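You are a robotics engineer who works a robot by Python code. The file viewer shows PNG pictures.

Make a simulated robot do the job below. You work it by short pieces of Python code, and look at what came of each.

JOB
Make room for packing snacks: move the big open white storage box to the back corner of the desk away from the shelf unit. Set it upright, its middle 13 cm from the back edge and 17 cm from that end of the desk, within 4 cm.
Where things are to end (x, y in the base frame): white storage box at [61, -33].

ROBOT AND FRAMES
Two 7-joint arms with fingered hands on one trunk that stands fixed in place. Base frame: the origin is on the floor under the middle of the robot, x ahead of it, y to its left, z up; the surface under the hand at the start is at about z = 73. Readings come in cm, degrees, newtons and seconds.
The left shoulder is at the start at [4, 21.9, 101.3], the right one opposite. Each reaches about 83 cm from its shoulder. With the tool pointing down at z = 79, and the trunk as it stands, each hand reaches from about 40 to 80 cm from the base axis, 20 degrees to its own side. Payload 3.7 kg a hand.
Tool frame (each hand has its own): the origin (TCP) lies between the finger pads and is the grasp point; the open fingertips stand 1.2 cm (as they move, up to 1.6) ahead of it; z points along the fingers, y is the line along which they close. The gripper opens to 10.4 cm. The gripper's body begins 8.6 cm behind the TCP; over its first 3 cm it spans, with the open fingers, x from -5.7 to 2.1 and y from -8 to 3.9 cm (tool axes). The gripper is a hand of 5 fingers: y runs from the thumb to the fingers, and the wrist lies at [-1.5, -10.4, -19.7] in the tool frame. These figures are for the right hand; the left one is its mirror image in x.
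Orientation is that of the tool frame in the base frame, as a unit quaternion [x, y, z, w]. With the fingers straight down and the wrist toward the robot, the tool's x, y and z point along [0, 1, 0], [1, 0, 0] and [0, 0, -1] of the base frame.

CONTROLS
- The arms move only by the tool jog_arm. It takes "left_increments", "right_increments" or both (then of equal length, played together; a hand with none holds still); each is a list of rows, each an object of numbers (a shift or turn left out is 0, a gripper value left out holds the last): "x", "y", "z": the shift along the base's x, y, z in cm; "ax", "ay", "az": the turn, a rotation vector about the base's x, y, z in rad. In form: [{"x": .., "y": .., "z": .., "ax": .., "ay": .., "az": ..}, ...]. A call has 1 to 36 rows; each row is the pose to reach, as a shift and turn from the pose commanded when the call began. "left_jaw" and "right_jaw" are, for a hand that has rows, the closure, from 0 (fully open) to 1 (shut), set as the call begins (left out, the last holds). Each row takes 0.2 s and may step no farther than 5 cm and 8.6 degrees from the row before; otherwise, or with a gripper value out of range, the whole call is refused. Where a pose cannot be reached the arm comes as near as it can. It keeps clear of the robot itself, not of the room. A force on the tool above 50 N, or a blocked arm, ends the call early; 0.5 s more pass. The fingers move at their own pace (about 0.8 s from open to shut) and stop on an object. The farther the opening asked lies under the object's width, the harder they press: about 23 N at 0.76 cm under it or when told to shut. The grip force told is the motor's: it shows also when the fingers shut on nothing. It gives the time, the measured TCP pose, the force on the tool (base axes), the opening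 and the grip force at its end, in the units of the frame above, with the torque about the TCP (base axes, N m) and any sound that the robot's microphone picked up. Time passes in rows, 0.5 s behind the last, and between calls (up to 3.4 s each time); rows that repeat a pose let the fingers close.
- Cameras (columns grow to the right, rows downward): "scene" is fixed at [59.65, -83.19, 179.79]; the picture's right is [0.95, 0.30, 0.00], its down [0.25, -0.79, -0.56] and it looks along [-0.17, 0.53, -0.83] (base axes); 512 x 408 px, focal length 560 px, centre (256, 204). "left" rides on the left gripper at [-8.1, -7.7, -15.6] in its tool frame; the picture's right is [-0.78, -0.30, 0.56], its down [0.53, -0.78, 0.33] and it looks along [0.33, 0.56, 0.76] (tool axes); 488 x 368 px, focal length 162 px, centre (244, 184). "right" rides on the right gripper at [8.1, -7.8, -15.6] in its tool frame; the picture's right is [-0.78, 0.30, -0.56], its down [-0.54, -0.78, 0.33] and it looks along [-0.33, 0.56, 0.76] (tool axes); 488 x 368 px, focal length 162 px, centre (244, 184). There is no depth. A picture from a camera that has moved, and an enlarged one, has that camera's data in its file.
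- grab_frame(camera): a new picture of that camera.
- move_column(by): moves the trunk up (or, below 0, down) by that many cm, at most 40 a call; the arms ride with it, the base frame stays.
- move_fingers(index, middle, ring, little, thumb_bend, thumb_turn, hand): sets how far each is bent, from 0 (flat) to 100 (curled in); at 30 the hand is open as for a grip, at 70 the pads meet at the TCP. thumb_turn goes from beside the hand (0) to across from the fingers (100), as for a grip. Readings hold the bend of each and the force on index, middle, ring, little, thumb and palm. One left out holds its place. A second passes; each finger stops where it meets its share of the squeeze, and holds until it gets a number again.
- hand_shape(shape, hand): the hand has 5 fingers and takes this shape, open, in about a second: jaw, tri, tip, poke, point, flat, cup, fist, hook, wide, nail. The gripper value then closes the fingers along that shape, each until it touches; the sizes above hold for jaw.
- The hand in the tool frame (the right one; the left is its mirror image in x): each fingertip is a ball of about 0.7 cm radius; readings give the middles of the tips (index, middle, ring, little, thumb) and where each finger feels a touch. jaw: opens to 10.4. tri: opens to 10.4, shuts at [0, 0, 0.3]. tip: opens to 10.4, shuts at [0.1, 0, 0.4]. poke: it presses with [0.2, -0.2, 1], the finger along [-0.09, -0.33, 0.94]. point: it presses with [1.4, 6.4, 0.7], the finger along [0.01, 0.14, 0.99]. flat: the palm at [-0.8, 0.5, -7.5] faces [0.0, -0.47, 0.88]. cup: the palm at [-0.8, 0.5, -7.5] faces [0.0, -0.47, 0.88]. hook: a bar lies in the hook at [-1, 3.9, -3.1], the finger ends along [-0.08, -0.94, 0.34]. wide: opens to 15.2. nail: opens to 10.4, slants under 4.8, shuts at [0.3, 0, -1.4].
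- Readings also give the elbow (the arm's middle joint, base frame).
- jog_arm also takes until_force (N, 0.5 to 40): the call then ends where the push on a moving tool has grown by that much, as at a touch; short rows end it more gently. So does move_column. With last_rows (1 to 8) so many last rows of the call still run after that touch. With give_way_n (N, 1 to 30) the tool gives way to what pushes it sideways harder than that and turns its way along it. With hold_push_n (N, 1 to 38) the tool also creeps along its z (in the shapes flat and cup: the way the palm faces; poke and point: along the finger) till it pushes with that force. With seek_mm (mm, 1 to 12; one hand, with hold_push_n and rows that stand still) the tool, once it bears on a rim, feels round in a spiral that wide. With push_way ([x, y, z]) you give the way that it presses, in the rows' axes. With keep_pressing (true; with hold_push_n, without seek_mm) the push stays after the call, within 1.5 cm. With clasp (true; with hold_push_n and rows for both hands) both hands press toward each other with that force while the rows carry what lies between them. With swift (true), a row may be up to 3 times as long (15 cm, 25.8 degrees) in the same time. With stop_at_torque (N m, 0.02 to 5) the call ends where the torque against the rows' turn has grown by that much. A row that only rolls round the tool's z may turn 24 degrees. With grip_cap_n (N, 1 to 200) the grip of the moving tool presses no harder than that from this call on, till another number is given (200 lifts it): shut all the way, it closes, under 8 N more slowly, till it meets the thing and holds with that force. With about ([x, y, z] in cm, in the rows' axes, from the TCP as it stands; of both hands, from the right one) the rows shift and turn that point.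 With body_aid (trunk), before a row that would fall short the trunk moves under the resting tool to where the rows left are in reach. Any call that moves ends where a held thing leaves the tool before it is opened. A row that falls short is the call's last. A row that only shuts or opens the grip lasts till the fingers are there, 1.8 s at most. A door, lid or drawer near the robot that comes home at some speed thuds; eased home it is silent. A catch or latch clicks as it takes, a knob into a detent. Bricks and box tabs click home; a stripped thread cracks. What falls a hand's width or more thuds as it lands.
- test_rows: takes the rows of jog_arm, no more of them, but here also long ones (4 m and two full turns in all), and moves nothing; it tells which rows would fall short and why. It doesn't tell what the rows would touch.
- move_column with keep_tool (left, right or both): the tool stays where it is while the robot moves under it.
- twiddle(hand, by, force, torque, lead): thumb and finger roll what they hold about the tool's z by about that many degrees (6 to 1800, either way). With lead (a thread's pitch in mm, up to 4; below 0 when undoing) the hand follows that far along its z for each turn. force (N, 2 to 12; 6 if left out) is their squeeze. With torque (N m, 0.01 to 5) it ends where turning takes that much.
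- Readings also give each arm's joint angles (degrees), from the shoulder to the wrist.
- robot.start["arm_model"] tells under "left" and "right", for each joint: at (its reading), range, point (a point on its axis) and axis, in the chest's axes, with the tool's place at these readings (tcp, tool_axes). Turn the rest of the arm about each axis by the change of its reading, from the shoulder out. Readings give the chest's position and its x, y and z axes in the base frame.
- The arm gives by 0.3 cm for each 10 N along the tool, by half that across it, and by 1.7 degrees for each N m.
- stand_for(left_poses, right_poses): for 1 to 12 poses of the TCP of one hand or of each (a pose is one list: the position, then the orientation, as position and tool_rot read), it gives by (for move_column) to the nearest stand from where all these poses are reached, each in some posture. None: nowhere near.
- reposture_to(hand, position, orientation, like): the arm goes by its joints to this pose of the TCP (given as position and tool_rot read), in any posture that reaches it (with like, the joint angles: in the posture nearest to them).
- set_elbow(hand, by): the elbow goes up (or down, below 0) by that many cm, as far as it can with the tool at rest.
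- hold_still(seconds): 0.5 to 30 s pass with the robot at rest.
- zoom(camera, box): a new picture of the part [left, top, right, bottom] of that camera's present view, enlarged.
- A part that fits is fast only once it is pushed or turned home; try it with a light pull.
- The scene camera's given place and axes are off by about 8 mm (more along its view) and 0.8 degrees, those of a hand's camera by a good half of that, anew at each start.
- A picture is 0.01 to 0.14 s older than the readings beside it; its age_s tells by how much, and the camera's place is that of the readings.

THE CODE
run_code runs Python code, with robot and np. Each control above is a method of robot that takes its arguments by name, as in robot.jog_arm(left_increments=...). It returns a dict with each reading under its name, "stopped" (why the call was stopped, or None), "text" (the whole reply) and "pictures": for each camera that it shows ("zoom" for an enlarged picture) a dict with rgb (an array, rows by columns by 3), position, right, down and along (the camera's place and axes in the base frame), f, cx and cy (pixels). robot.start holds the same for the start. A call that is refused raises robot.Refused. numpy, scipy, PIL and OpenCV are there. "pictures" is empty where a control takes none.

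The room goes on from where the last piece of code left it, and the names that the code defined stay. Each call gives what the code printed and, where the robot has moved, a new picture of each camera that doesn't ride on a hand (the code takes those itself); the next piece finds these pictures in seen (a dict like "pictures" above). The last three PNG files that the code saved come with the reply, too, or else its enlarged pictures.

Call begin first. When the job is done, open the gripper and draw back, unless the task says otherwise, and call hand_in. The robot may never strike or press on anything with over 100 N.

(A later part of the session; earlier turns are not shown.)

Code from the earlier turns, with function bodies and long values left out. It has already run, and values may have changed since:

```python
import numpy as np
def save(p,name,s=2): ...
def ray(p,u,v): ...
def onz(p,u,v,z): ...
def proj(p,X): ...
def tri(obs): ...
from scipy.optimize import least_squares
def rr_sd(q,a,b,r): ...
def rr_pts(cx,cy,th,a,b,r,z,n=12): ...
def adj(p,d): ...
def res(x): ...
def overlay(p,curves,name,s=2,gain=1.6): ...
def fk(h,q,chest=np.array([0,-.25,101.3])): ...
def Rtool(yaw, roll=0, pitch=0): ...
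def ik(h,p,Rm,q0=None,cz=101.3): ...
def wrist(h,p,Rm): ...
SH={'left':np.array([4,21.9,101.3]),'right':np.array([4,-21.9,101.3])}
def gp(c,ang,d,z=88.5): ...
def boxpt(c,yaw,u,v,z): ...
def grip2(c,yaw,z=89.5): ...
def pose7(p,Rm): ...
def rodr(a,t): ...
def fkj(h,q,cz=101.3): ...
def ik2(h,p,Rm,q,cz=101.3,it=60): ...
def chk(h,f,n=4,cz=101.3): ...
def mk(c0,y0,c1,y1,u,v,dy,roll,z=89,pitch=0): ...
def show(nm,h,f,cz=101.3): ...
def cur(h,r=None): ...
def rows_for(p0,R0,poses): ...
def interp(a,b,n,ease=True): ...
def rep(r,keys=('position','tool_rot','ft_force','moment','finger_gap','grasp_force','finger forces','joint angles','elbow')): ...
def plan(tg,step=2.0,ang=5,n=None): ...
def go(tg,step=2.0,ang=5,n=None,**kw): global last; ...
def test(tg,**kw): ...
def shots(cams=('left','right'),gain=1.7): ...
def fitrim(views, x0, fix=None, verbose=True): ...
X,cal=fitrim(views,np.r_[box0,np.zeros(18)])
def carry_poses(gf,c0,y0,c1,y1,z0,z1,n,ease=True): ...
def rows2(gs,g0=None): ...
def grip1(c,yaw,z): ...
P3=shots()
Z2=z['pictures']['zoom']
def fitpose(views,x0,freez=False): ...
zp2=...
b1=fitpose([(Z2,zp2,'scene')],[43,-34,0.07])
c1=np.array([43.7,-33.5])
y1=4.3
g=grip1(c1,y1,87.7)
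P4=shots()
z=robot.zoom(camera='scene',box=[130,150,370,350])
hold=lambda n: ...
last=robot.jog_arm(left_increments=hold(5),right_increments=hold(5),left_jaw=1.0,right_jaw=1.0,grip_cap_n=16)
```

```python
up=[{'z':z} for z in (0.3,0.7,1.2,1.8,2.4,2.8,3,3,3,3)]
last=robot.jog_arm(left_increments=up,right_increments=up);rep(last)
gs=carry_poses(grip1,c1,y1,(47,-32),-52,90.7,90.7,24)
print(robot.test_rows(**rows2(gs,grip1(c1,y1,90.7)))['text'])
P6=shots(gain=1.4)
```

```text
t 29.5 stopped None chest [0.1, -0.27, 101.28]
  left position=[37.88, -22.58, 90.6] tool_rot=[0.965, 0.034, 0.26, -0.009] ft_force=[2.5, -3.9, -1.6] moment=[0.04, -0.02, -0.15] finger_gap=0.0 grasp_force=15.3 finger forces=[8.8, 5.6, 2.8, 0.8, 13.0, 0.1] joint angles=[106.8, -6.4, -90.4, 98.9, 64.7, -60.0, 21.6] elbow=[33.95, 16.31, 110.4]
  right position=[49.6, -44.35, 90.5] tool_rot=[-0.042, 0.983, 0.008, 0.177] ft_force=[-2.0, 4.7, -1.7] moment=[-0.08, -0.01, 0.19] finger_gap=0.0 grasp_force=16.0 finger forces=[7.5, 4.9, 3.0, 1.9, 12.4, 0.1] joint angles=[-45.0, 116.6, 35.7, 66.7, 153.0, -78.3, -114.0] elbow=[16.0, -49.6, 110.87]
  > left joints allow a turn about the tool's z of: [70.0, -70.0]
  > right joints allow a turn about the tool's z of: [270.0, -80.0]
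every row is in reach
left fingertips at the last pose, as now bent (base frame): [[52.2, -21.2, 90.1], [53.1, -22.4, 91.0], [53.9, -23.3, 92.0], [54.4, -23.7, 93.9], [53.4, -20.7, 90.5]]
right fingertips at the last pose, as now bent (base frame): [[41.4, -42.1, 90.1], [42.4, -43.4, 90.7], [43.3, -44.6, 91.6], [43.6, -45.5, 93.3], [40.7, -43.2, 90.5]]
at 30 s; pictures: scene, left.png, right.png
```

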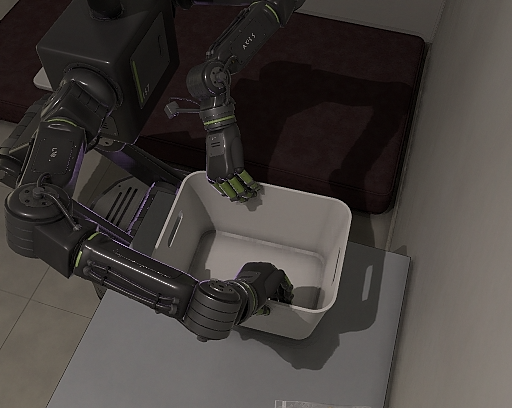

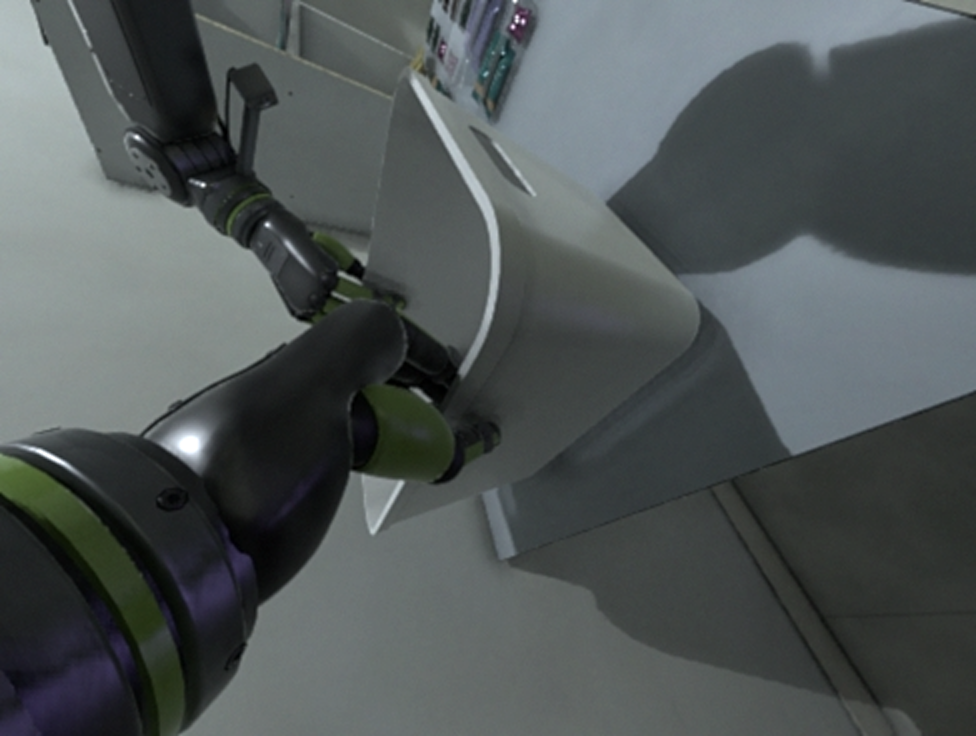

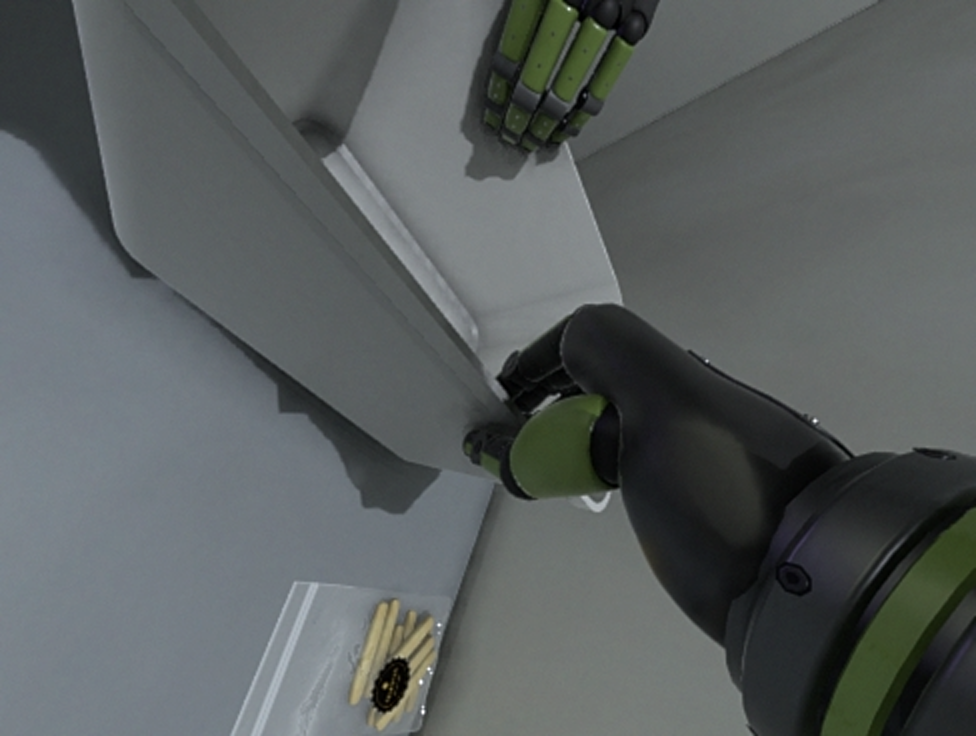

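```python
def grip2(c,yaw,z,rl=25,rr=25):
    return {'left':(boxpt(c,yaw,-15.8,0,z),Rtool(yaw,rl)),'right':(boxpt(c,yaw,15.8,0,z),Rtool(yaw,rr))}
for c,y in [((47,-32),-52),((46,-32),-52),((46,-32),-57),((45,-32),-57),((45,-32),-60)]:
    g=grip1(c,y,90);g2=grip2(c,y,89)
    print(c,y,'wristL',round(np.linalg.norm(wrist('left',*g['left'])-SH['left']),1),ik2('left',*g['left'],[90,-5,-76,51,118,-72,-98])[:3],ik2('left',*g2['left'],[114,-16,-95,98,65,-83,59])[:3],wrist('left',*g2['left']))
    print('  ',robot.stand_for(left_poses=[pose7(*g2['left'])],right_poses=[pose7(*g2['right'])])['text'], robot.test_rows(**rows2(carry_poses(grip1,c1,y1,c,y,90.7,90.7,24),grip1(c1,y1,90.7)))['text'].split('\n')[0])
```

```text
(47, -32) -52 wristL 60.1 (array([  92.89,  -16.63,  -74.32,   28.35,  119.56,  -78.64, -108.58]), np.float64(4.603938537742402e-06), np.float64(6.373525282369965)) (array([112.  , -13.63, -94.29,  96.65,  65.96, -78.17,  56.32]), np.float64(3.591089265251847e-11), np.float64(9.368948229580731)) [ 25.38 -15.64 107.49]
   by: 0.0 every row is in reach
(46, -32) -52 wristL 59.3 (array([  92.21,  -13.55,  -75.22,   35.92,  119.43,  -76.25, -104.74]), np.float64(3.145410607427223e-07), np.float64(9.448757616139146)) (array([113.01, -14.15, -94.29,  97.93,  66.58, -78.52,  58.09]), np.float64(3.368400169555655e-11), np.float64(8.851878020607982)) [ 24.38 -15.64 107.49]
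   by: 0.0 every row is in reach
(46, -32) -57 wristL 61.5 (array([  95.4 ,  -23.  ,  -70.44,    8.33,  118.79,  -87.01, -121.11]), np.float64(3.636020170021518), np.float64(0.0)) (array([110.86, -10.18, -93.83, 100.07,  64.66, -75.55,  52.4 ]), np.float64(1.819068077121346e-11), np.float64(12.823971635943822)) [ 25.89 -13.82 107.49]
   by: 0.0 every row is in reach
(45, -32) -57 wristL 60.6 (array([  93.57,  -20.05,  -73.62,   22.44,  120.72,  -83.13, -114.43]), np.float64(6.845393560779614e-05), np.float64(2.9463620059768125)) (array([111.84, -10.7 , -93.86, 101.38,  65.15, -75.94,  54.23]), np.float64(1.6227142922193566e-11), np.float64(12.3040334208673)) [ 24.89 -13.82 107.49]
   by: 0.0 every row is in reach
(45, -32) -60 wristL 61.9 (array([  94.9 ,  -23.  ,  -69.9 ,   10.91,  118.53,  -88.2 , -121.79]), np.float64(7.413865307309527), np.float64(0.0)) (array([110.43,  -8.37, -93.51, 102.32,  64.17, -74.12,  50.46]), np.float64(8.951806692681888e-12), np.float64(14.6254147739886)) [ 25.87 -12.79 107.49]
   by: 0.0 left hand would fall short: row 24 (row 24: joint 2 at its end (1 is at the shoulder); short by 0.4 cm and 1.0 degrees; no clear posture reaches the last pose from here; it does with the tool turned by [-5.0, -13.0, 5.0] degrees about the base axes; with body_aid the robot looks for a place from which the rows are in reach)
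at 30 s; pictures: scene
```

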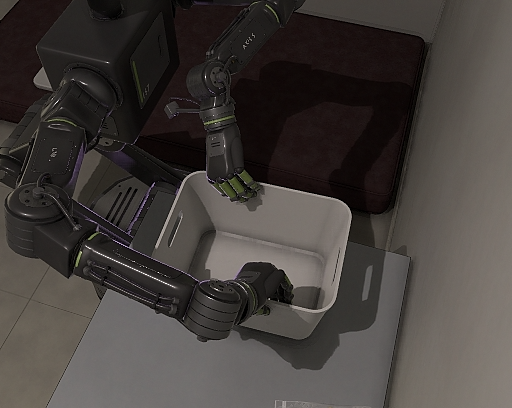

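```python
c2=np.array([45.5,-32.]);y2=-52
cm=(c1+c2)/2;ym=(y1+y2)/2
last=robot.jog_arm(**rows2(carry_poses(grip1,c1,y1,cm,ym,90.7,90.7,16),grip1(c1,y1,90.7)));rep(last)
ok=last['stopped'] is None and max(np.linalg.norm(last[h+'_ft_force']) for h in ('left','right'))<14 and min(last[h+'_finger forces'][4] for h in ('left','right'))>7
print(ok)
if ok:
    last=robot.jog_arm(**rows2(carry_poses(grip1,cm,ym,c2,y2,90.7,90.7,18),grip1(cm,ym,90.7)));rep(last)
P7=shots(gain=1.4)
```

```text
t 33.2 stopped None chest [0.18, -0.32, 101.19]
  left position=[44.56, -20.33, 90.62] tool_rot=[0.944, -0.205, 0.254, 0.055] ft_force=[0.0, -3.3, -2.4] moment=[-0.05, 0.01, -0.05] finger_gap=0.0 grasp_force=15.8 finger forces=[9.1, 5.6, 1.6, 0.3, 13.4, 0.0] joint angles=[96.2, 3.2, -84.3, 86.0, 93.2, -50.0, -40.4] elbow=[35.7, 22.01, 105.02]
  right position=[44.6, -44.88, 90.54] tool_rot=[0.198, 0.964, -0.036, 0.172] ft_force=[-1.2, 4.1, -0.8] moment=[-0.07, 0.0, 0.15] finger_gap=0.0 grasp_force=15.9 finger forces=[7.0, 4.8, 3.0, 1.3, 12.6, 0.0] joint angles=[-19.9, 94.0, 31.7, 94.6, 119.0, -67.7, -69.3] elbow=[6.89, -53.48, 103.82]
  > left joints allow a turn about the tool's z of: [70.0, -150.0]
  > right joints allow a turn about the tool's z of: [210.0, -130.0]
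True
t 37.3 stopped None chest [0.14, -0.33, 101.3]
  left position=[51.37, -21.07, 90.65] tool_rot=[0.867, -0.426, 0.232, 0.115] ft_force=[-1.6, -3.4, -1.2] moment=[-0.01, -0.05, -0.11] finger_gap=0.0 grasp_force=16.0 finger forces=[9.0, 5.0, 2.2, 0.8, 13.9, 0.1] joint angles=[94.2, -11.4, -79.5, 40.1, 124.6, -73.9, -103.6] elbow=[34.49, 13.49, 104.12]
  right position=[39.73, -42.82, 90.51] tool_rot=[0.428, 0.887, -0.077, 0.158] ft_force=[1.4, 3.5, -1.7] moment=[0.0, 0.04, 0.15] finger_gap=0.0 grasp_force=16.2 finger forces=[7.3, 4.2, 2.9, 1.3, 12.6, 0.0] joint angles=[-12.4, 76.3, 40.3, 119.6, 84.5, -79.4, -22.8] elbow=[4.17, -52.99, 95.19]
  > left joints allow a turn about the tool's z of: [10.0, -60.0]
  > right joints allow a turn about the tool's z of: [160.0, -170.0]
at 37 s; pictures: scene, left.png, right.png
```

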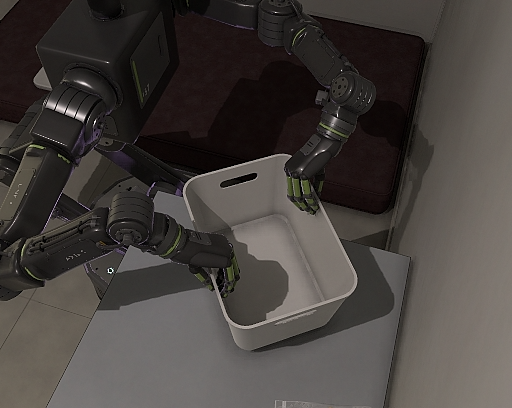

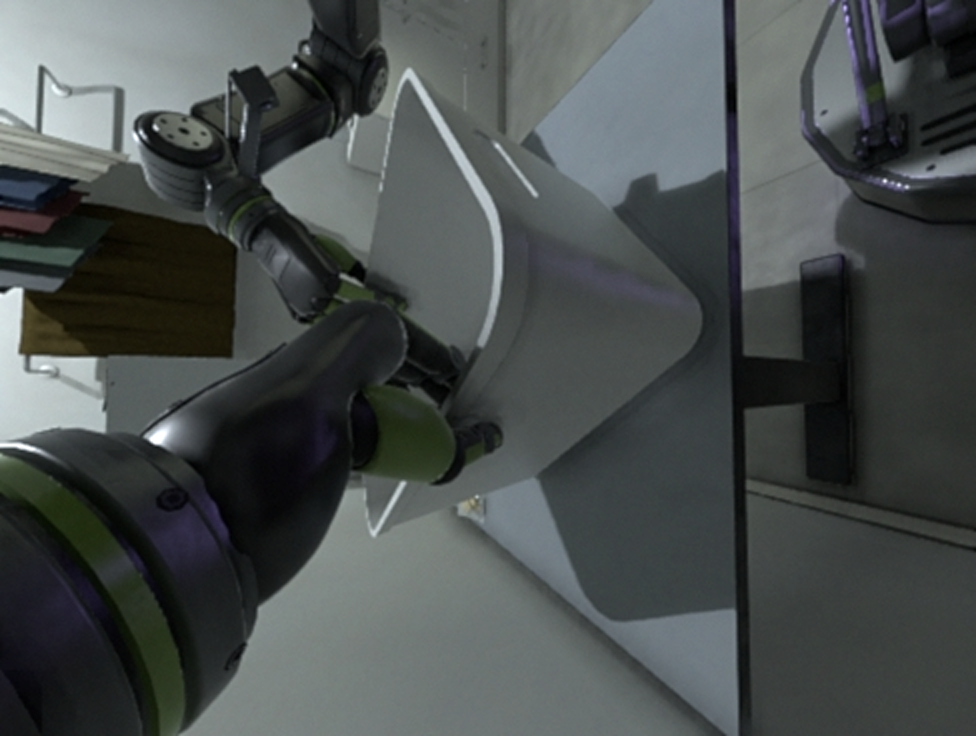

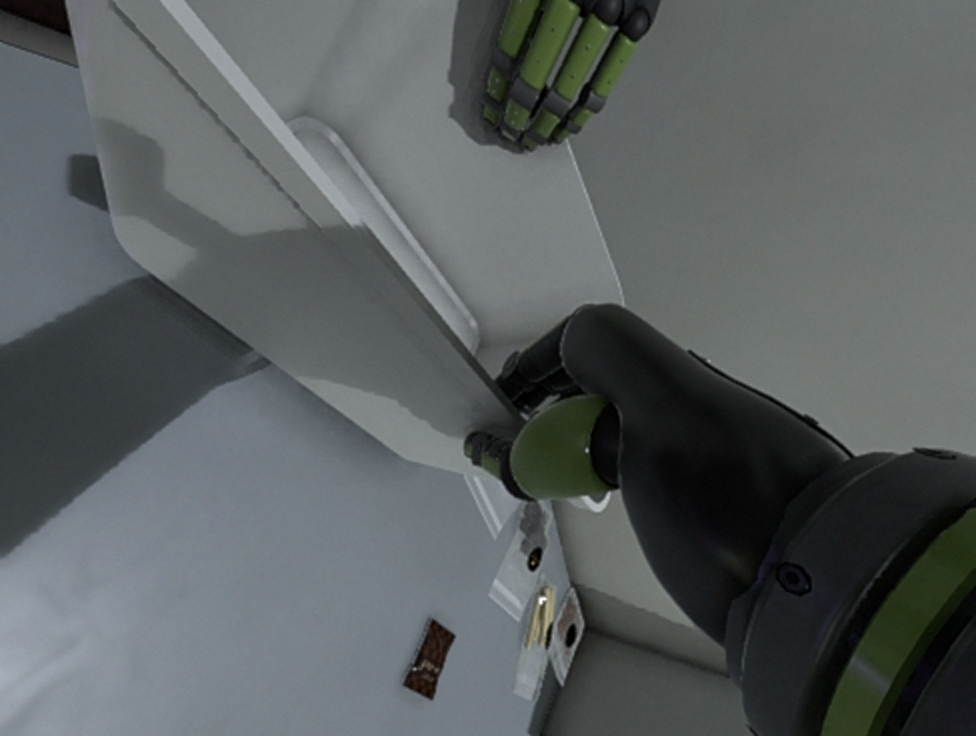

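```python
dn=[{'z':-z} for z in (0.4,0.9,1.4,1.9,2.3,2.6,2.8,2.9,3.0,3.05,3.05,3.05)]
last=robot.jog_arm(left_increments=dn,right_increments=dn,until_force=6);rep(last)
```

```text
t 39.9 stopped None chest [0.09, -0.37, 101.4]
  left position=[51.29, -21.2, 87.78] tool_rot=[0.866, -0.426, 0.234, 0.117] ft_force=[-3.1, -4.5, 1.4] moment=[-0.01, -0.06, -0.11] finger_gap=0.0 grasp_force=15.8 finger forces=[8.9, 5.2, 3.1, 1.2, 13.4, 0.1] joint angles=[92.6, -10.6, -84.5, 41.5, 128.0, -70.3, -105.9] elbow=[34.94, 13.94, 102.84]
  right position=[39.62, -42.73, 87.54] tool_rot=[0.428, 0.886, -0.077, 0.159] ft_force=[1.7, 4.1, 2.0] moment=[-0.05, 0.03, 0.16] finger_gap=0.0 grasp_force=16.2 finger forces=[8.4, 3.9, 2.9, 2.0, 12.4, 0.0] joint angles=[-14.0, 72.1, 38.6, 121.2, 80.6, -77.9, -24.3] elbow=[3.28, -52.93, 93.12]
  > left joints allow a turn about the tool's z of: [20.0, -60.0]
  > right joints allow a turn about the tool's z of: [70.0, -180.0]
at 40 s; pictures: scene
```

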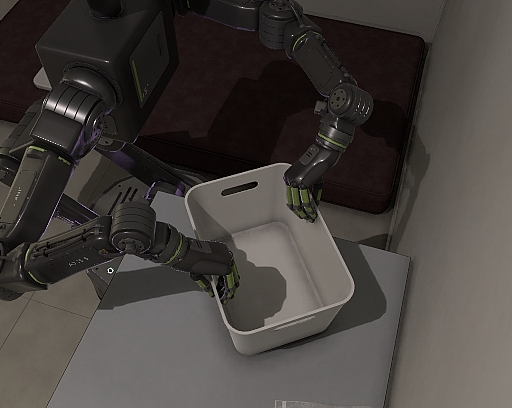

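```python
last=robot.jog_arm(left_increments=hold(3),right_increments=hold(3),left_jaw=0.8,right_jaw=0.8)
last=robot.jog_arm(left_increments=hold(3),right_increments=hold(3),left_jaw=0.35,right_jaw=0.35);rep(last)
tg={}
for h in ('left','right'):
    p,Rm=cur(h);d=-Rm[:,2];tg[h]=(p+d*(11/d[2]),Rm)
test(tg,step=1.2)
go(tg,step=1.2,until_force=6)
z=robot.zoom(camera='scene',box=[140,150,390,370]);Z3=z['pictures']['zoom'];overlay(Z3,[],'z.png',gain=1.5)
P8=shots(gain=1.4)
```

```text
t 43.3 stopped None chest [0.13, -0.4, 101.4]
  left position=[51.33, -21.26, 87.8] tool_rot=[0.867, -0.425, 0.233, 0.116] ft_force=[0.3, -0.3, -0.3] moment=[-0.04, 0.03, 0.01] finger_gap=6.71 grasp_force=0.0 finger forces=[0.0, 0.1, 0.0, 0.0, 0.0, 0.1] joint angles=[92.6, -10.7, -84.5, 41.3, 128.0, -70.5, -106.0] elbow=[34.94, 13.94, 102.84]
  right position=[39.67, -42.74, 87.5] tool_rot=[0.428, 0.887, -0.078, 0.158] ft_force=[0.1, -0.6, 0.5] moment=[-0.02, 0.04, -0.02] finger_gap=6.54 grasp_force=0.1 finger forces=[0.0, 0.0, 0.0, 0.0, 0.0, 0.0] joint angles=[-14.0, 72.1, 38.5, 121.1, 80.6, -77.9, -24.3] elbow=[3.5, -52.37, 92.83]
  > left joints allow a turn about the tool's z of: [20.0, -90.0]
  > right joints allow a turn about the tool's z of: [70.0, -180.0]
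every row is in reach
left fingertips at the last pose, as now bent (base frame): [[44.1, -18.2, 98.0], [45.0, -19.3, 98.9], [45.7, -20.3, 100.1], [46.0, -20.9, 101.9], [50.9, -13.4, 98.4]]
right fingertips at the last pose, as now bent (base frame): [[40.1, -36.8, 98.0], [41.1, -38.1, 98.6], [41.9, -39.1, 99.6], [42.7, -39.8, 101.3], [33.9, -42.3, 98.3]]
t 48.8 stopped None chest [0.2, -0.2, 101.45]
  left position=[47.67, -15.95, 98.64] tool_rot=[0.869, -0.422, 0.233, 0.114] ft_force=[0.3, 0.3, 0.4] moment=[0.03, -0.03, 0.0] finger_gap=6.71 grasp_force=0.0 finger forces=[0.0, 0.0, 0.0, 0.0, 0.1, 0.1] joint angles=[102.0, 2.2, -79.3, 61.2, 129.3, -73.1, -91.8] elbow=[35.03, 21.15, 108.58]
  right position=[36.94, -39.55, 98.53] tool_rot=[0.431, 0.885, -0.077, 0.157] ft_force=[-0.1, -0.2, 0.7] moment=[0.02, 0.01, 0.01] finger_gap=6.54 grasp_force=0.0 finger forces=[0.0, 0.0, 0.1, 0.1, 0.1, 0.1] joint angles=[-5.1, 85.2, 44.7, 121.7, 94.1, -86.6, -13.5] elbow=[5.1, -53.51, 100.24]
  > left joints allow a turn about the tool's z of: [60.0, -60.0]
  > right joints allow a turn about the tool's z of: [170.0, -170.0]
at 49 s; pictures: scene, z.png, left.png, right.png
```

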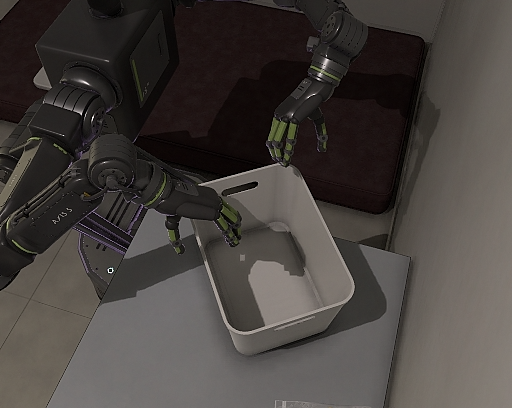

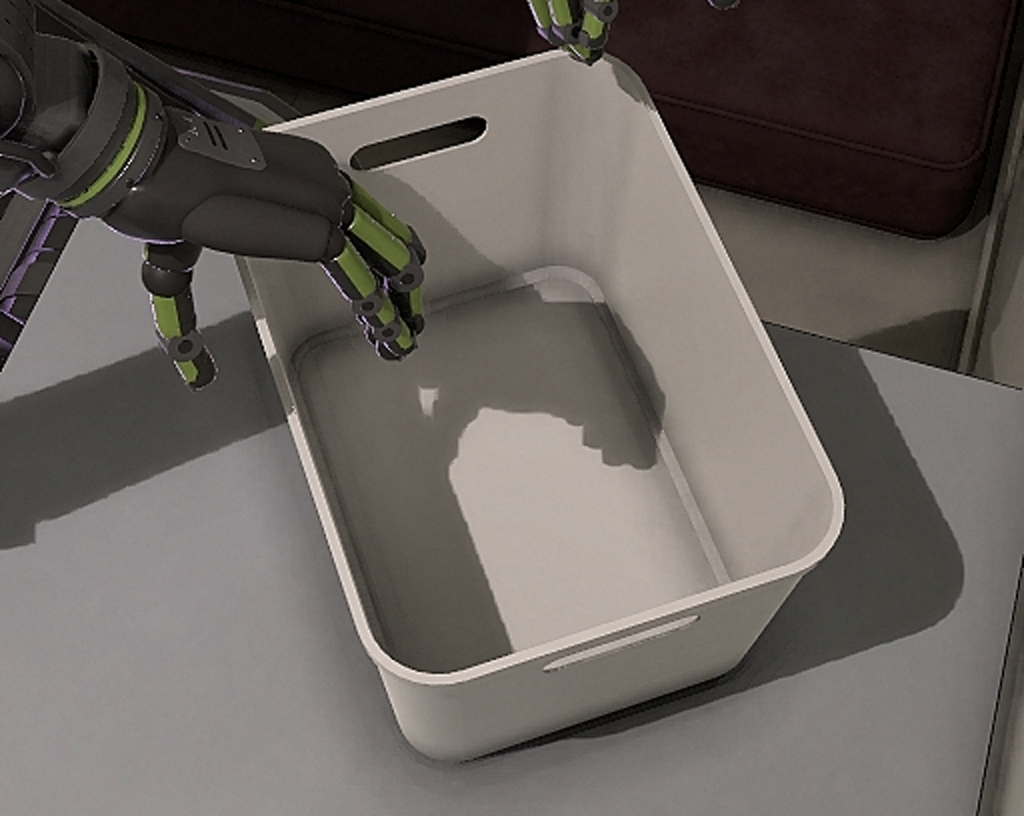

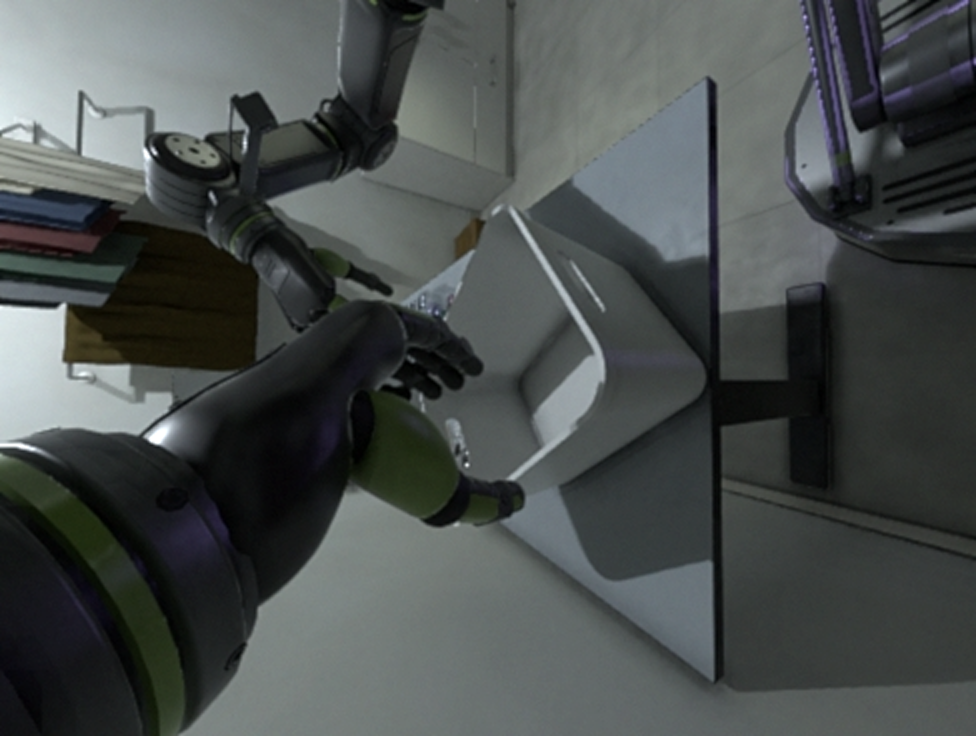

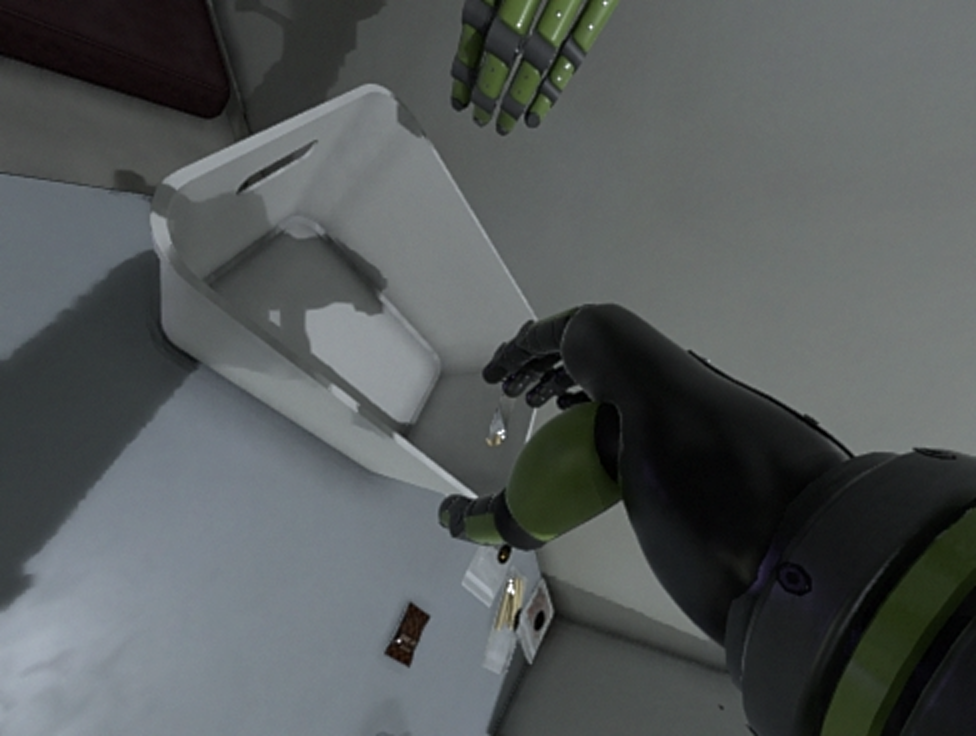

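```python
zp3=np.array([(280,124),(420,88),(550,51),(655,105),(750,300),(835,470),(843,520),(815,563),(620,626),(450,684),(400,676),(368,645),(310,480),(258,330)])/2
b2=fitpose([(Z3,zp3,'scene')],[45.5,-32,np.radians(-52)])
c2=b2[:2].copy();y2=np.degrees(b2[2])
def onplane(p,u,v,n,d):
    o,r=ray(p,u,v);return o+r*(d-n@o)/(n@r)
e=np.array([np.cos(b2[2]),np.sin(b2[2]),0]);ev=np.array([-e[1],e[0],0]);C=np.r_[c2,0]
for uv in [(350,162),(488,126),(418,130),(424,157)]:
    W=onplane(cal(Z3,'scene'),uv[0]/2,uv[1]/2,e,e@C-15.6);print('slot',round((W-C)@ev,1),round(W[2],1))
for uv in [(543,669),(699,619),(620,636),(622,648)]:
    W=onplane(cal(Z3,'scene'),uv[0]/2,uv[1]/2,e,e@C+15.9);print('slot2',round((W-C)@ev,1),round(W[2],1))
g=grip2(c2,y2,99)
test(g,step=1.5,ang=4)
for cz in (101.3,106):
  show('CW2','left',mk(c2,y2,(60.5,-33),-90,-15.7,0,0,28,z=88),cz)
  show('CW2','right',mk(c2,y2,(60.5,-33),-90,15.7,0,0,28,z=88),cz)
```

```text
pose [ 45.51 -31.74] -53.53403068582812 [] res [-0.  -0.2 -0.1 -0.1 -0.2 -0.1 -0.1  0.  -0.2 -0.  -0.  -0.2 -0.2 -0.1]
slot -3.9 87.6
slot 4.1 87.4
slot 0.0 88.8
slot 0.3 86.2
slot2 -4.2 88.9
slot2 3.6 88.7
slot2 -0.4 89.8
slot2 -0.2 88.2
every row is in reach
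left fingertips at the last pose, as now bent (base frame): [[38.1, -22.5, 98.4], [39.3, -21.6, 99.1], [40.4, -20.8, 100.2], [41.2, -20.5, 102.0], [33.6, -15.5, 98.7]]
right fingertips at the last pose, as now bent (base frame): [[58.1, -47.4, 99.0], [56.9, -48.4, 98.3], [55.6, -49.3, 98.0], [54.2, -50.6, 98.5], [52.7, -41.1, 98.8]]
CW2 left [9, 8] [103 -14 -90 100  57 -88  54] [ 33  12 108] [ 93  -6 -84  52  89 -51 -42] [ 35  17 103]
CW2 right [26, 19, 16] [  52   71  -36  102 -129   75  -94] [ 14 -52  96] [  88   58  -81   82 -137   89  -60] [ 22 -48 101]
CW2 left [8, 8] [101 -15 -97 100  54 -83  59] [ 34  12 112] [ 89  -5 -87  53  87 -47 -41] [ 35  17 105]
CW2 right [23, 23, 18] [ 41  70 -32 102  46 -70  88] [ 13 -51  98] [ 62  53 -49  82  27 -92 113] [ 23 -46  98]
at 49 s; pictures: scene
```

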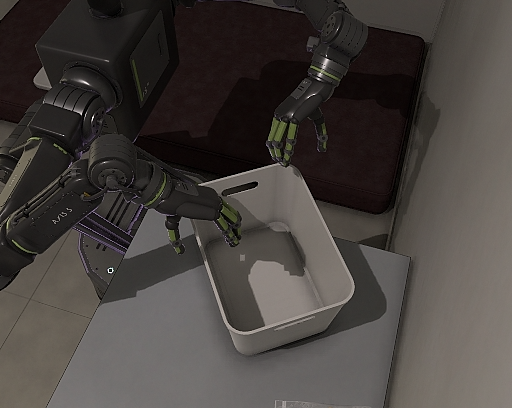

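```python
def grip2(c,yaw,z):
    return {'left':(boxpt(c,yaw,-15.75,0,z),Rtool(yaw,25)),'right':(boxpt(c,yaw,15.75,0.5,z+0.4),Rtool(yaw,25))}
g=grip2(c2,y2,98)
go(g,step=1.5,ang=3.5)
c3=np.array([60.5,-33.]);y3=-90
gs=carry_poses(grip2,c2,y2,c2,y2,98,89.7,4)+carry_poses(grip2,c2,y2,c2,y2,89.7,93,2)+carry_poses(grip2,c2,y2,c3,y3,93,93,18)+carry_poses(grip2,c3,y3,c3,y3,93,89.7,2)+carry_poses(grip2,c3,y3,c3,y3,89.7,97,4)
print(robot.test_rows(**rows2(gs))['text'])
P9=shots(gain=1.4)
for c in ('left','right'): overlay(cal(P9[c],c),[rr_pts(*b2[:3],*X[3:7],n=20)],c+'.png',gain=1.4)
```

```text
t 55.0 stopped None chest [0.19, -0.24, 101.32]
  left position=[36.09, -19.22, 98.05] tool_rot=[0.928, 0.303, 0.207, -0.068] ft_force=[-0.6, 0.6, -0.8] moment=[-0.02, 0.03, -0.02] finger_gap=6.71 grasp_force=0.0 finger forces=[0.0, 0.0, 0.0, 0.0, 0.1, 0.2] joint angles=[139.1, -11.4, -99.6, 94.6, 92.4, -62.2, 50.2] elbow=[24.41, 13.45, 124.35]
  right position=[55.44, -44.21, 98.51] tool_rot=[0.927, 0.306, 0.205, -0.068] ft_force=[0.3, -0.3, 0.6] moment=[0.01, -0.01, -0.01] finger_gap=6.54 grasp_force=0.1 finger forces=[0.0, 0.1, 0.1, 0.0, 0.1, 0.1] joint angles=[-30.3, 117.6, 37.1, 93.9, 80.7, -62.0, 89.7] elbow=[13.15, -49.7, 114.12]
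  > left joints allow a turn about the tool's z of: [80.0, -10.0]
  > right joints allow a turn about the tool's z of: [100.0, -130.0]
every row is in reach
left fingertips at the last pose, as now bent (base frame): [[60.0, -21.1, 96.3], [61.5, -21.1, 97.1], [62.9, -21.1, 98.1], [63.7, -21.3, 100.0], [60.5, -12.8, 96.7]]
right fingertips at the last pose, as now bent (base frame): [[61.7, -52.9, 97.3], [60.2, -52.9, 96.6], [58.6, -52.9, 96.3], [56.7, -53.1, 96.8], [61.2, -44.6, 97.1]]
at 55 s; pictures: scene, left.png, right.png
```

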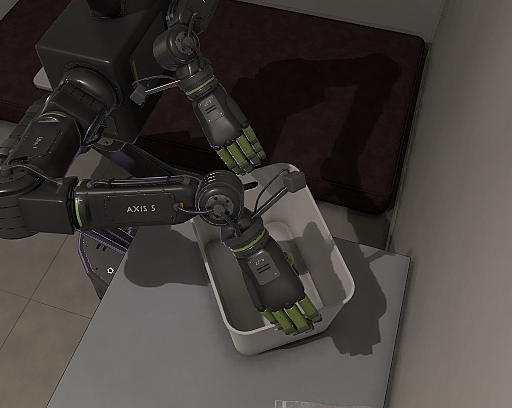

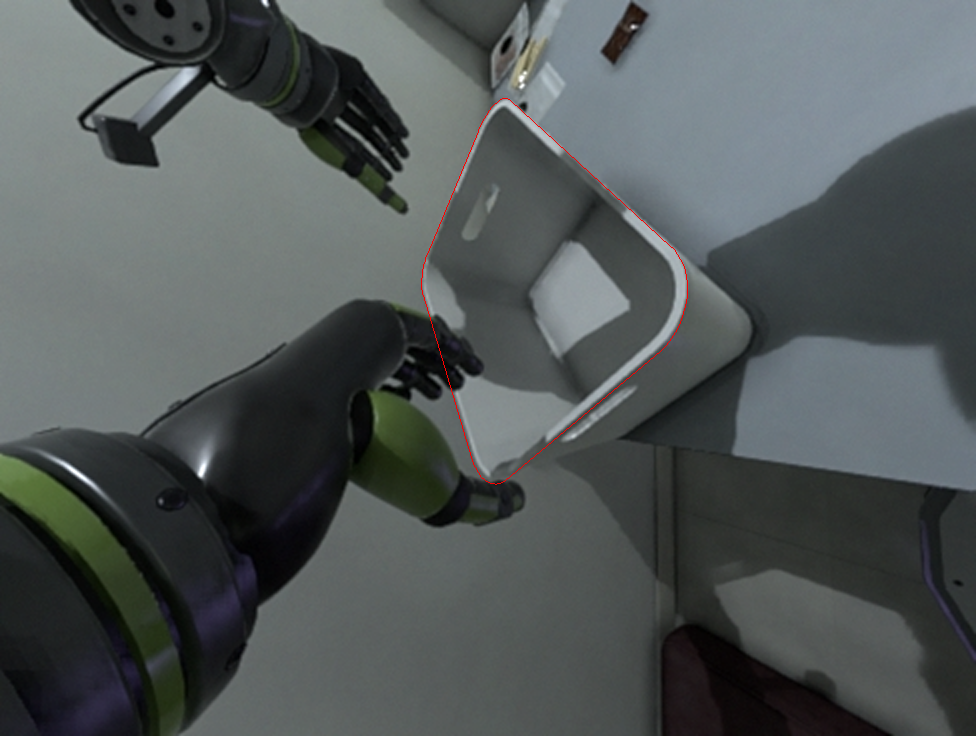

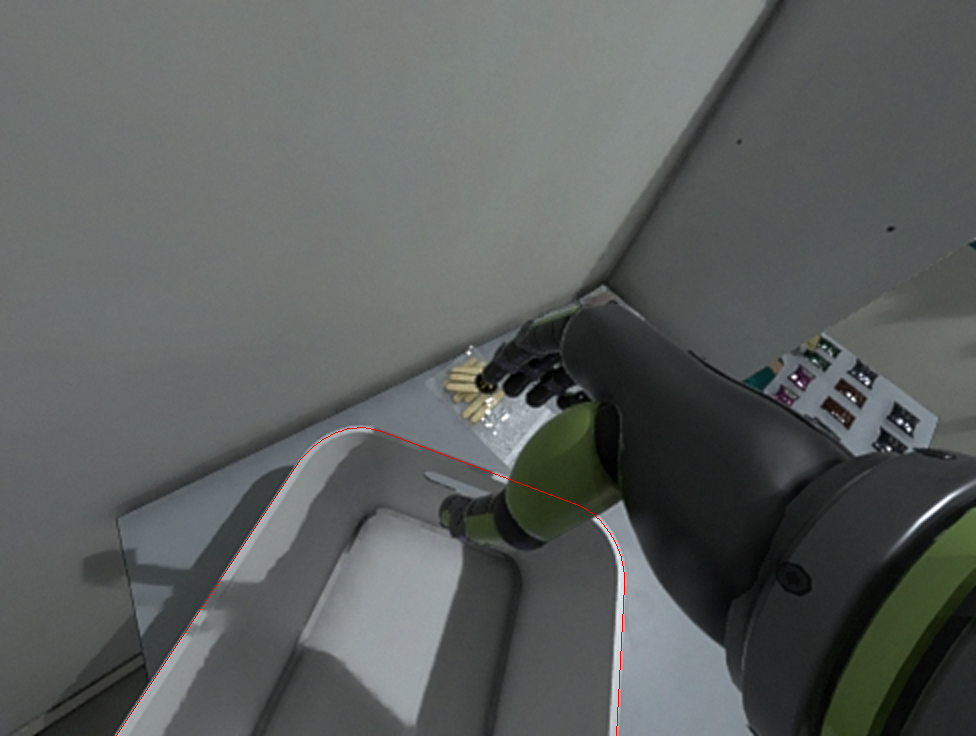

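```python
g=grip2(c2,y2,89.7)
go(g,step=0.8,until_force=4)
P10=shots(gain=1.4)
for c in ('left','right'): overlay(cal(P10[c],c),[rr_pts(*b2[:3],*X[3:7],n=20)],c+'.png',gain=1.4)
z=robot.zoom(camera='scene',box=[140,150,390,370]); overlay(cal(z['pictures']['zoom'],'scene'),[rr_pts(*b2[:3],*X[3:7],n=20)],'z.png',gain=1.5)
```

```text
t 59.5 stopped None chest [0.2, -0.24, 101.31]
  left position=[35.85, -18.95, 89.68] tool_rot=[0.928, 0.303, 0.207, -0.068] ft_force=[0.7, -0.8, 0.6] moment=[-0.01, 0.01, -0.02] finger_gap=6.71 grasp_force=0.0 finger forces=[0.0, 0.1, 0.1, 0.0, 0.0, 0.0] joint angles=[116.3, -12.3, -95.0, 100.9, 68.7, -75.8, 58.4] elbow=[31.39, 13.18, 114.7]
  right position=[55.41, -44.18, 90.09] tool_rot=[0.927, 0.306, 0.205, -0.068] ft_force=[0.9, 0.0, 0.1] moment=[0.04, -0.02, -0.01] finger_gap=6.54 grasp_force=0.0 finger forces=[0.1, 0.0, 0.0, 0.1, 0.0, 0.1] joint angles=[-36.8, 114.3, 32.8, 99.5, 70.1, -54.2, 99.4] elbow=[13.75, -50.45, 111.64]
  > left joints allow a turn about the tool's z of: [90.0, -30.0]
  > right joints allow a turn about the tool's z of: [110.0, -40.0]
at 60 s; pictures: scene, left.png, right.png, z.png
```

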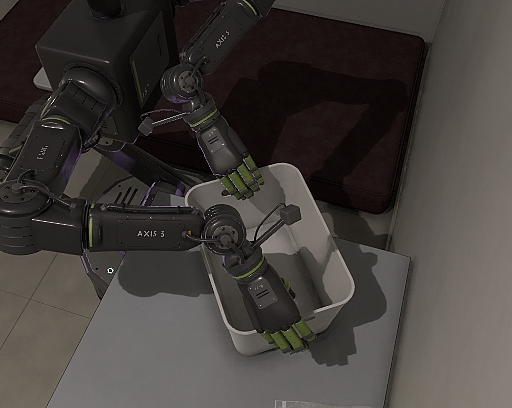

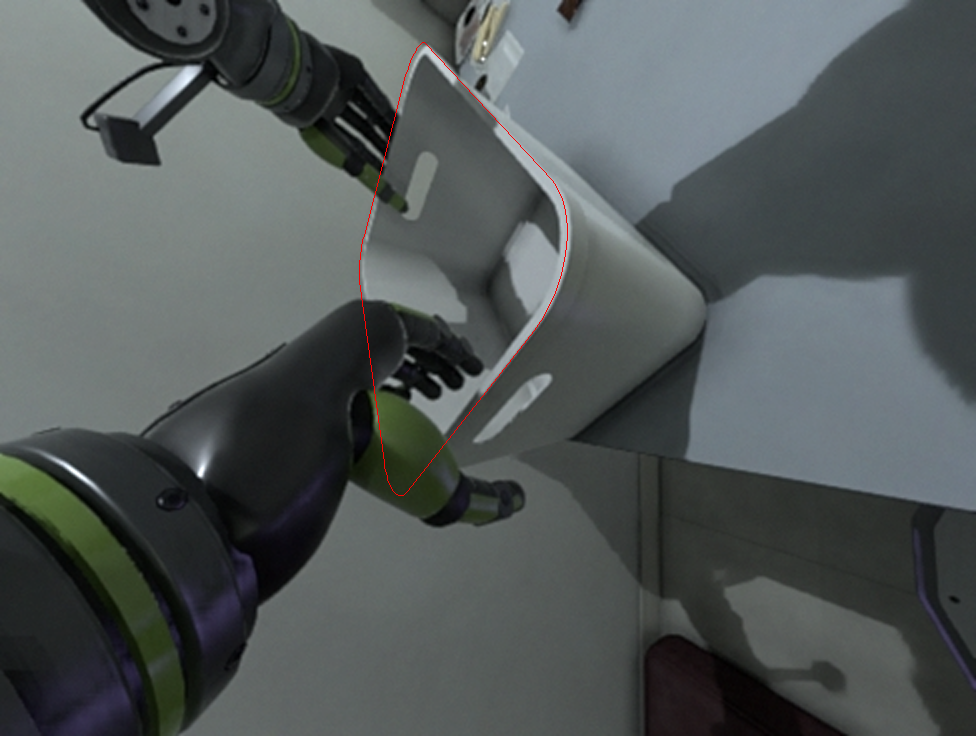

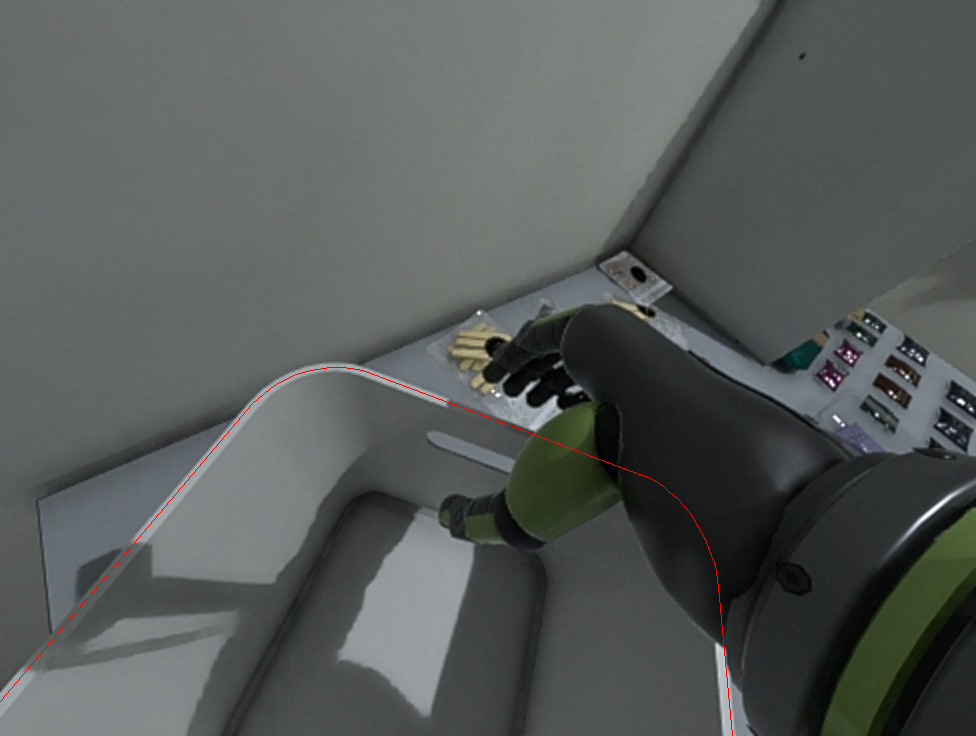

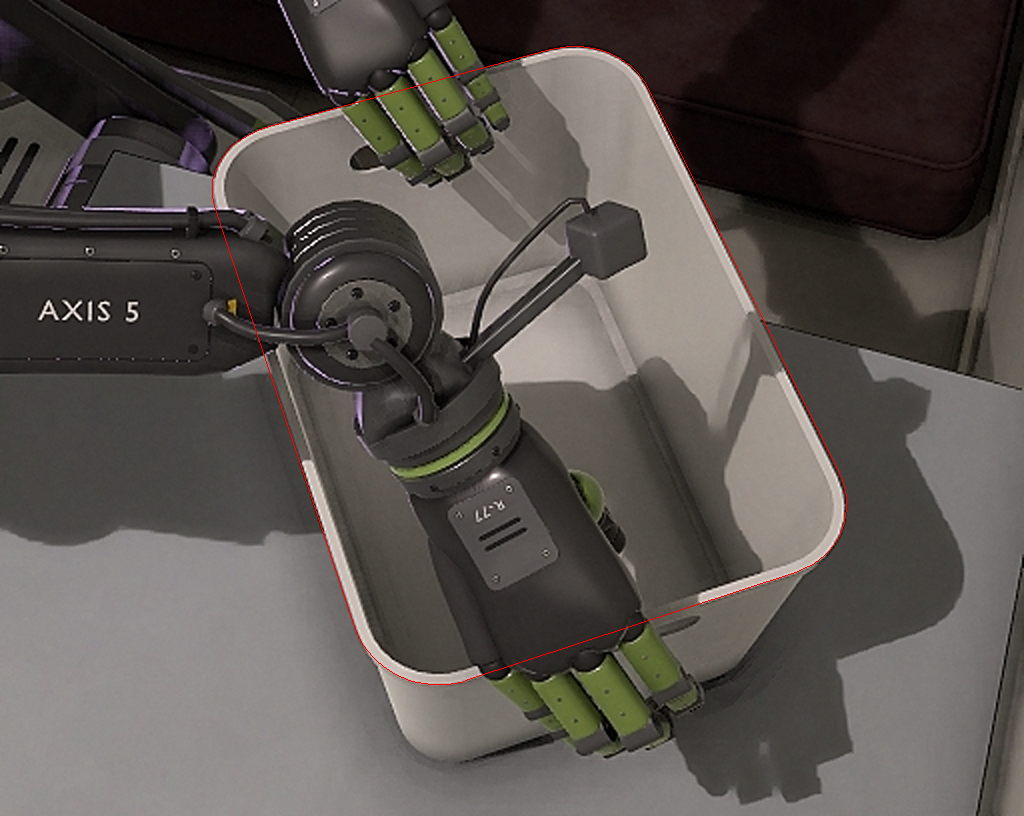

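```python
e=np.array([np.cos(b2[2]),np.sin(b2[2]),0])
rl=[dict(x=float(0.2*e[0]),y=float(0.2*e[1]))]*3; rr=[dict(x=float(-0.1*e[0]),y=float(-0.1*e[1]))]*3
last=robot.jog_arm(left_increments=rl,right_increments=rr,left_jaw=0.75,right_jaw=0.75,grip_cap_n=16)
last=robot.jog_arm(left_increments=hold(5),right_increments=hold(5),left_jaw=1.0,right_jaw=1.0,grip_cap_n=16);rep(last)
print([l for l in last['text'].split('\n') if 'tips' in l or 'touch' in l or 'bend' in l])
P11=shots(gain=1.4)
```

```text
t 63.7 stopped None chest [0.22, -0.26, 101.37]
  left position=[36.12, -18.99, 89.7] tool_rot=[0.927, 0.306, 0.206, -0.069] ft_force=[0.1, -0.2, 0.1] moment=[0.06, 0.0, -0.1] finger_gap=0.05 grasp_force=15.8 finger forces=[5.8, 5.2, 3.4, 0.0, 14.0, 0.0] joint angles=[114.7, -12.5, -94.1, 100.3, 67.7, -77.3, 57.8] elbow=[31.72, 12.91, 114.1]
  right position=[55.37, -44.09, 89.96] tool_rot=[0.927, 0.308, 0.203, -0.068] ft_force=[-0.5, 0.5, -0.6] moment=[-0.01, -0.06, 0.09] finger_gap=0.0 grasp_force=15.8 finger forces=[9.1, 1.3, 3.4, 1.8, 15.5, 0.0] joint angles=[-36.7, 114.1, 32.8, 100.0, 69.7, -54.1, 99.6] elbow=[13.63, -50.25, 111.78]
  > left joints allow a turn about the tool's z of: [90.0, -30.0]
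  > right joints allow a turn about the tool's z of: [110.0, -40.0]
['left_bend: [71.0, 70.0, 71.0, 71.0, 70.0, 100.0]', 'left_fingertips: [[-0.56, 0.71, 0.29], [1.12, 0.59, 0.42], [2.79, 0.55, 0.03], [4.32, 0.36, -1.29], [0.0, -0.74, 0.2]]', 'left_touch: [[-0.52, 0.19, 0.42], [1.01, 0.13, 0.55], [2.66, 0.02, 0.11], -, [-0.06, -0.29, 0.19]]', 'right_bend: [70.0, 71.0, 71.0, 71.0, 69.0, 100.0]', 'right_fingertips: [[0.72, 0.29, 0.43], [-1.03, 0.43, 0.2], [-2.82, 0.27, 0.12], [-4.14, 0.35, -1.14], [0.15, -0.94, 0.34]]', 'right_touch: [[0.66, -0.06, 0.37], [-1.08, -0.24, 0.18], [-2.71, -0.28, 0.02], [-4.12, -0.21, -1.21], [-0.03, -0.46, 0.27]]']
at 64 s; pictures: scene, left.png, right.png
```

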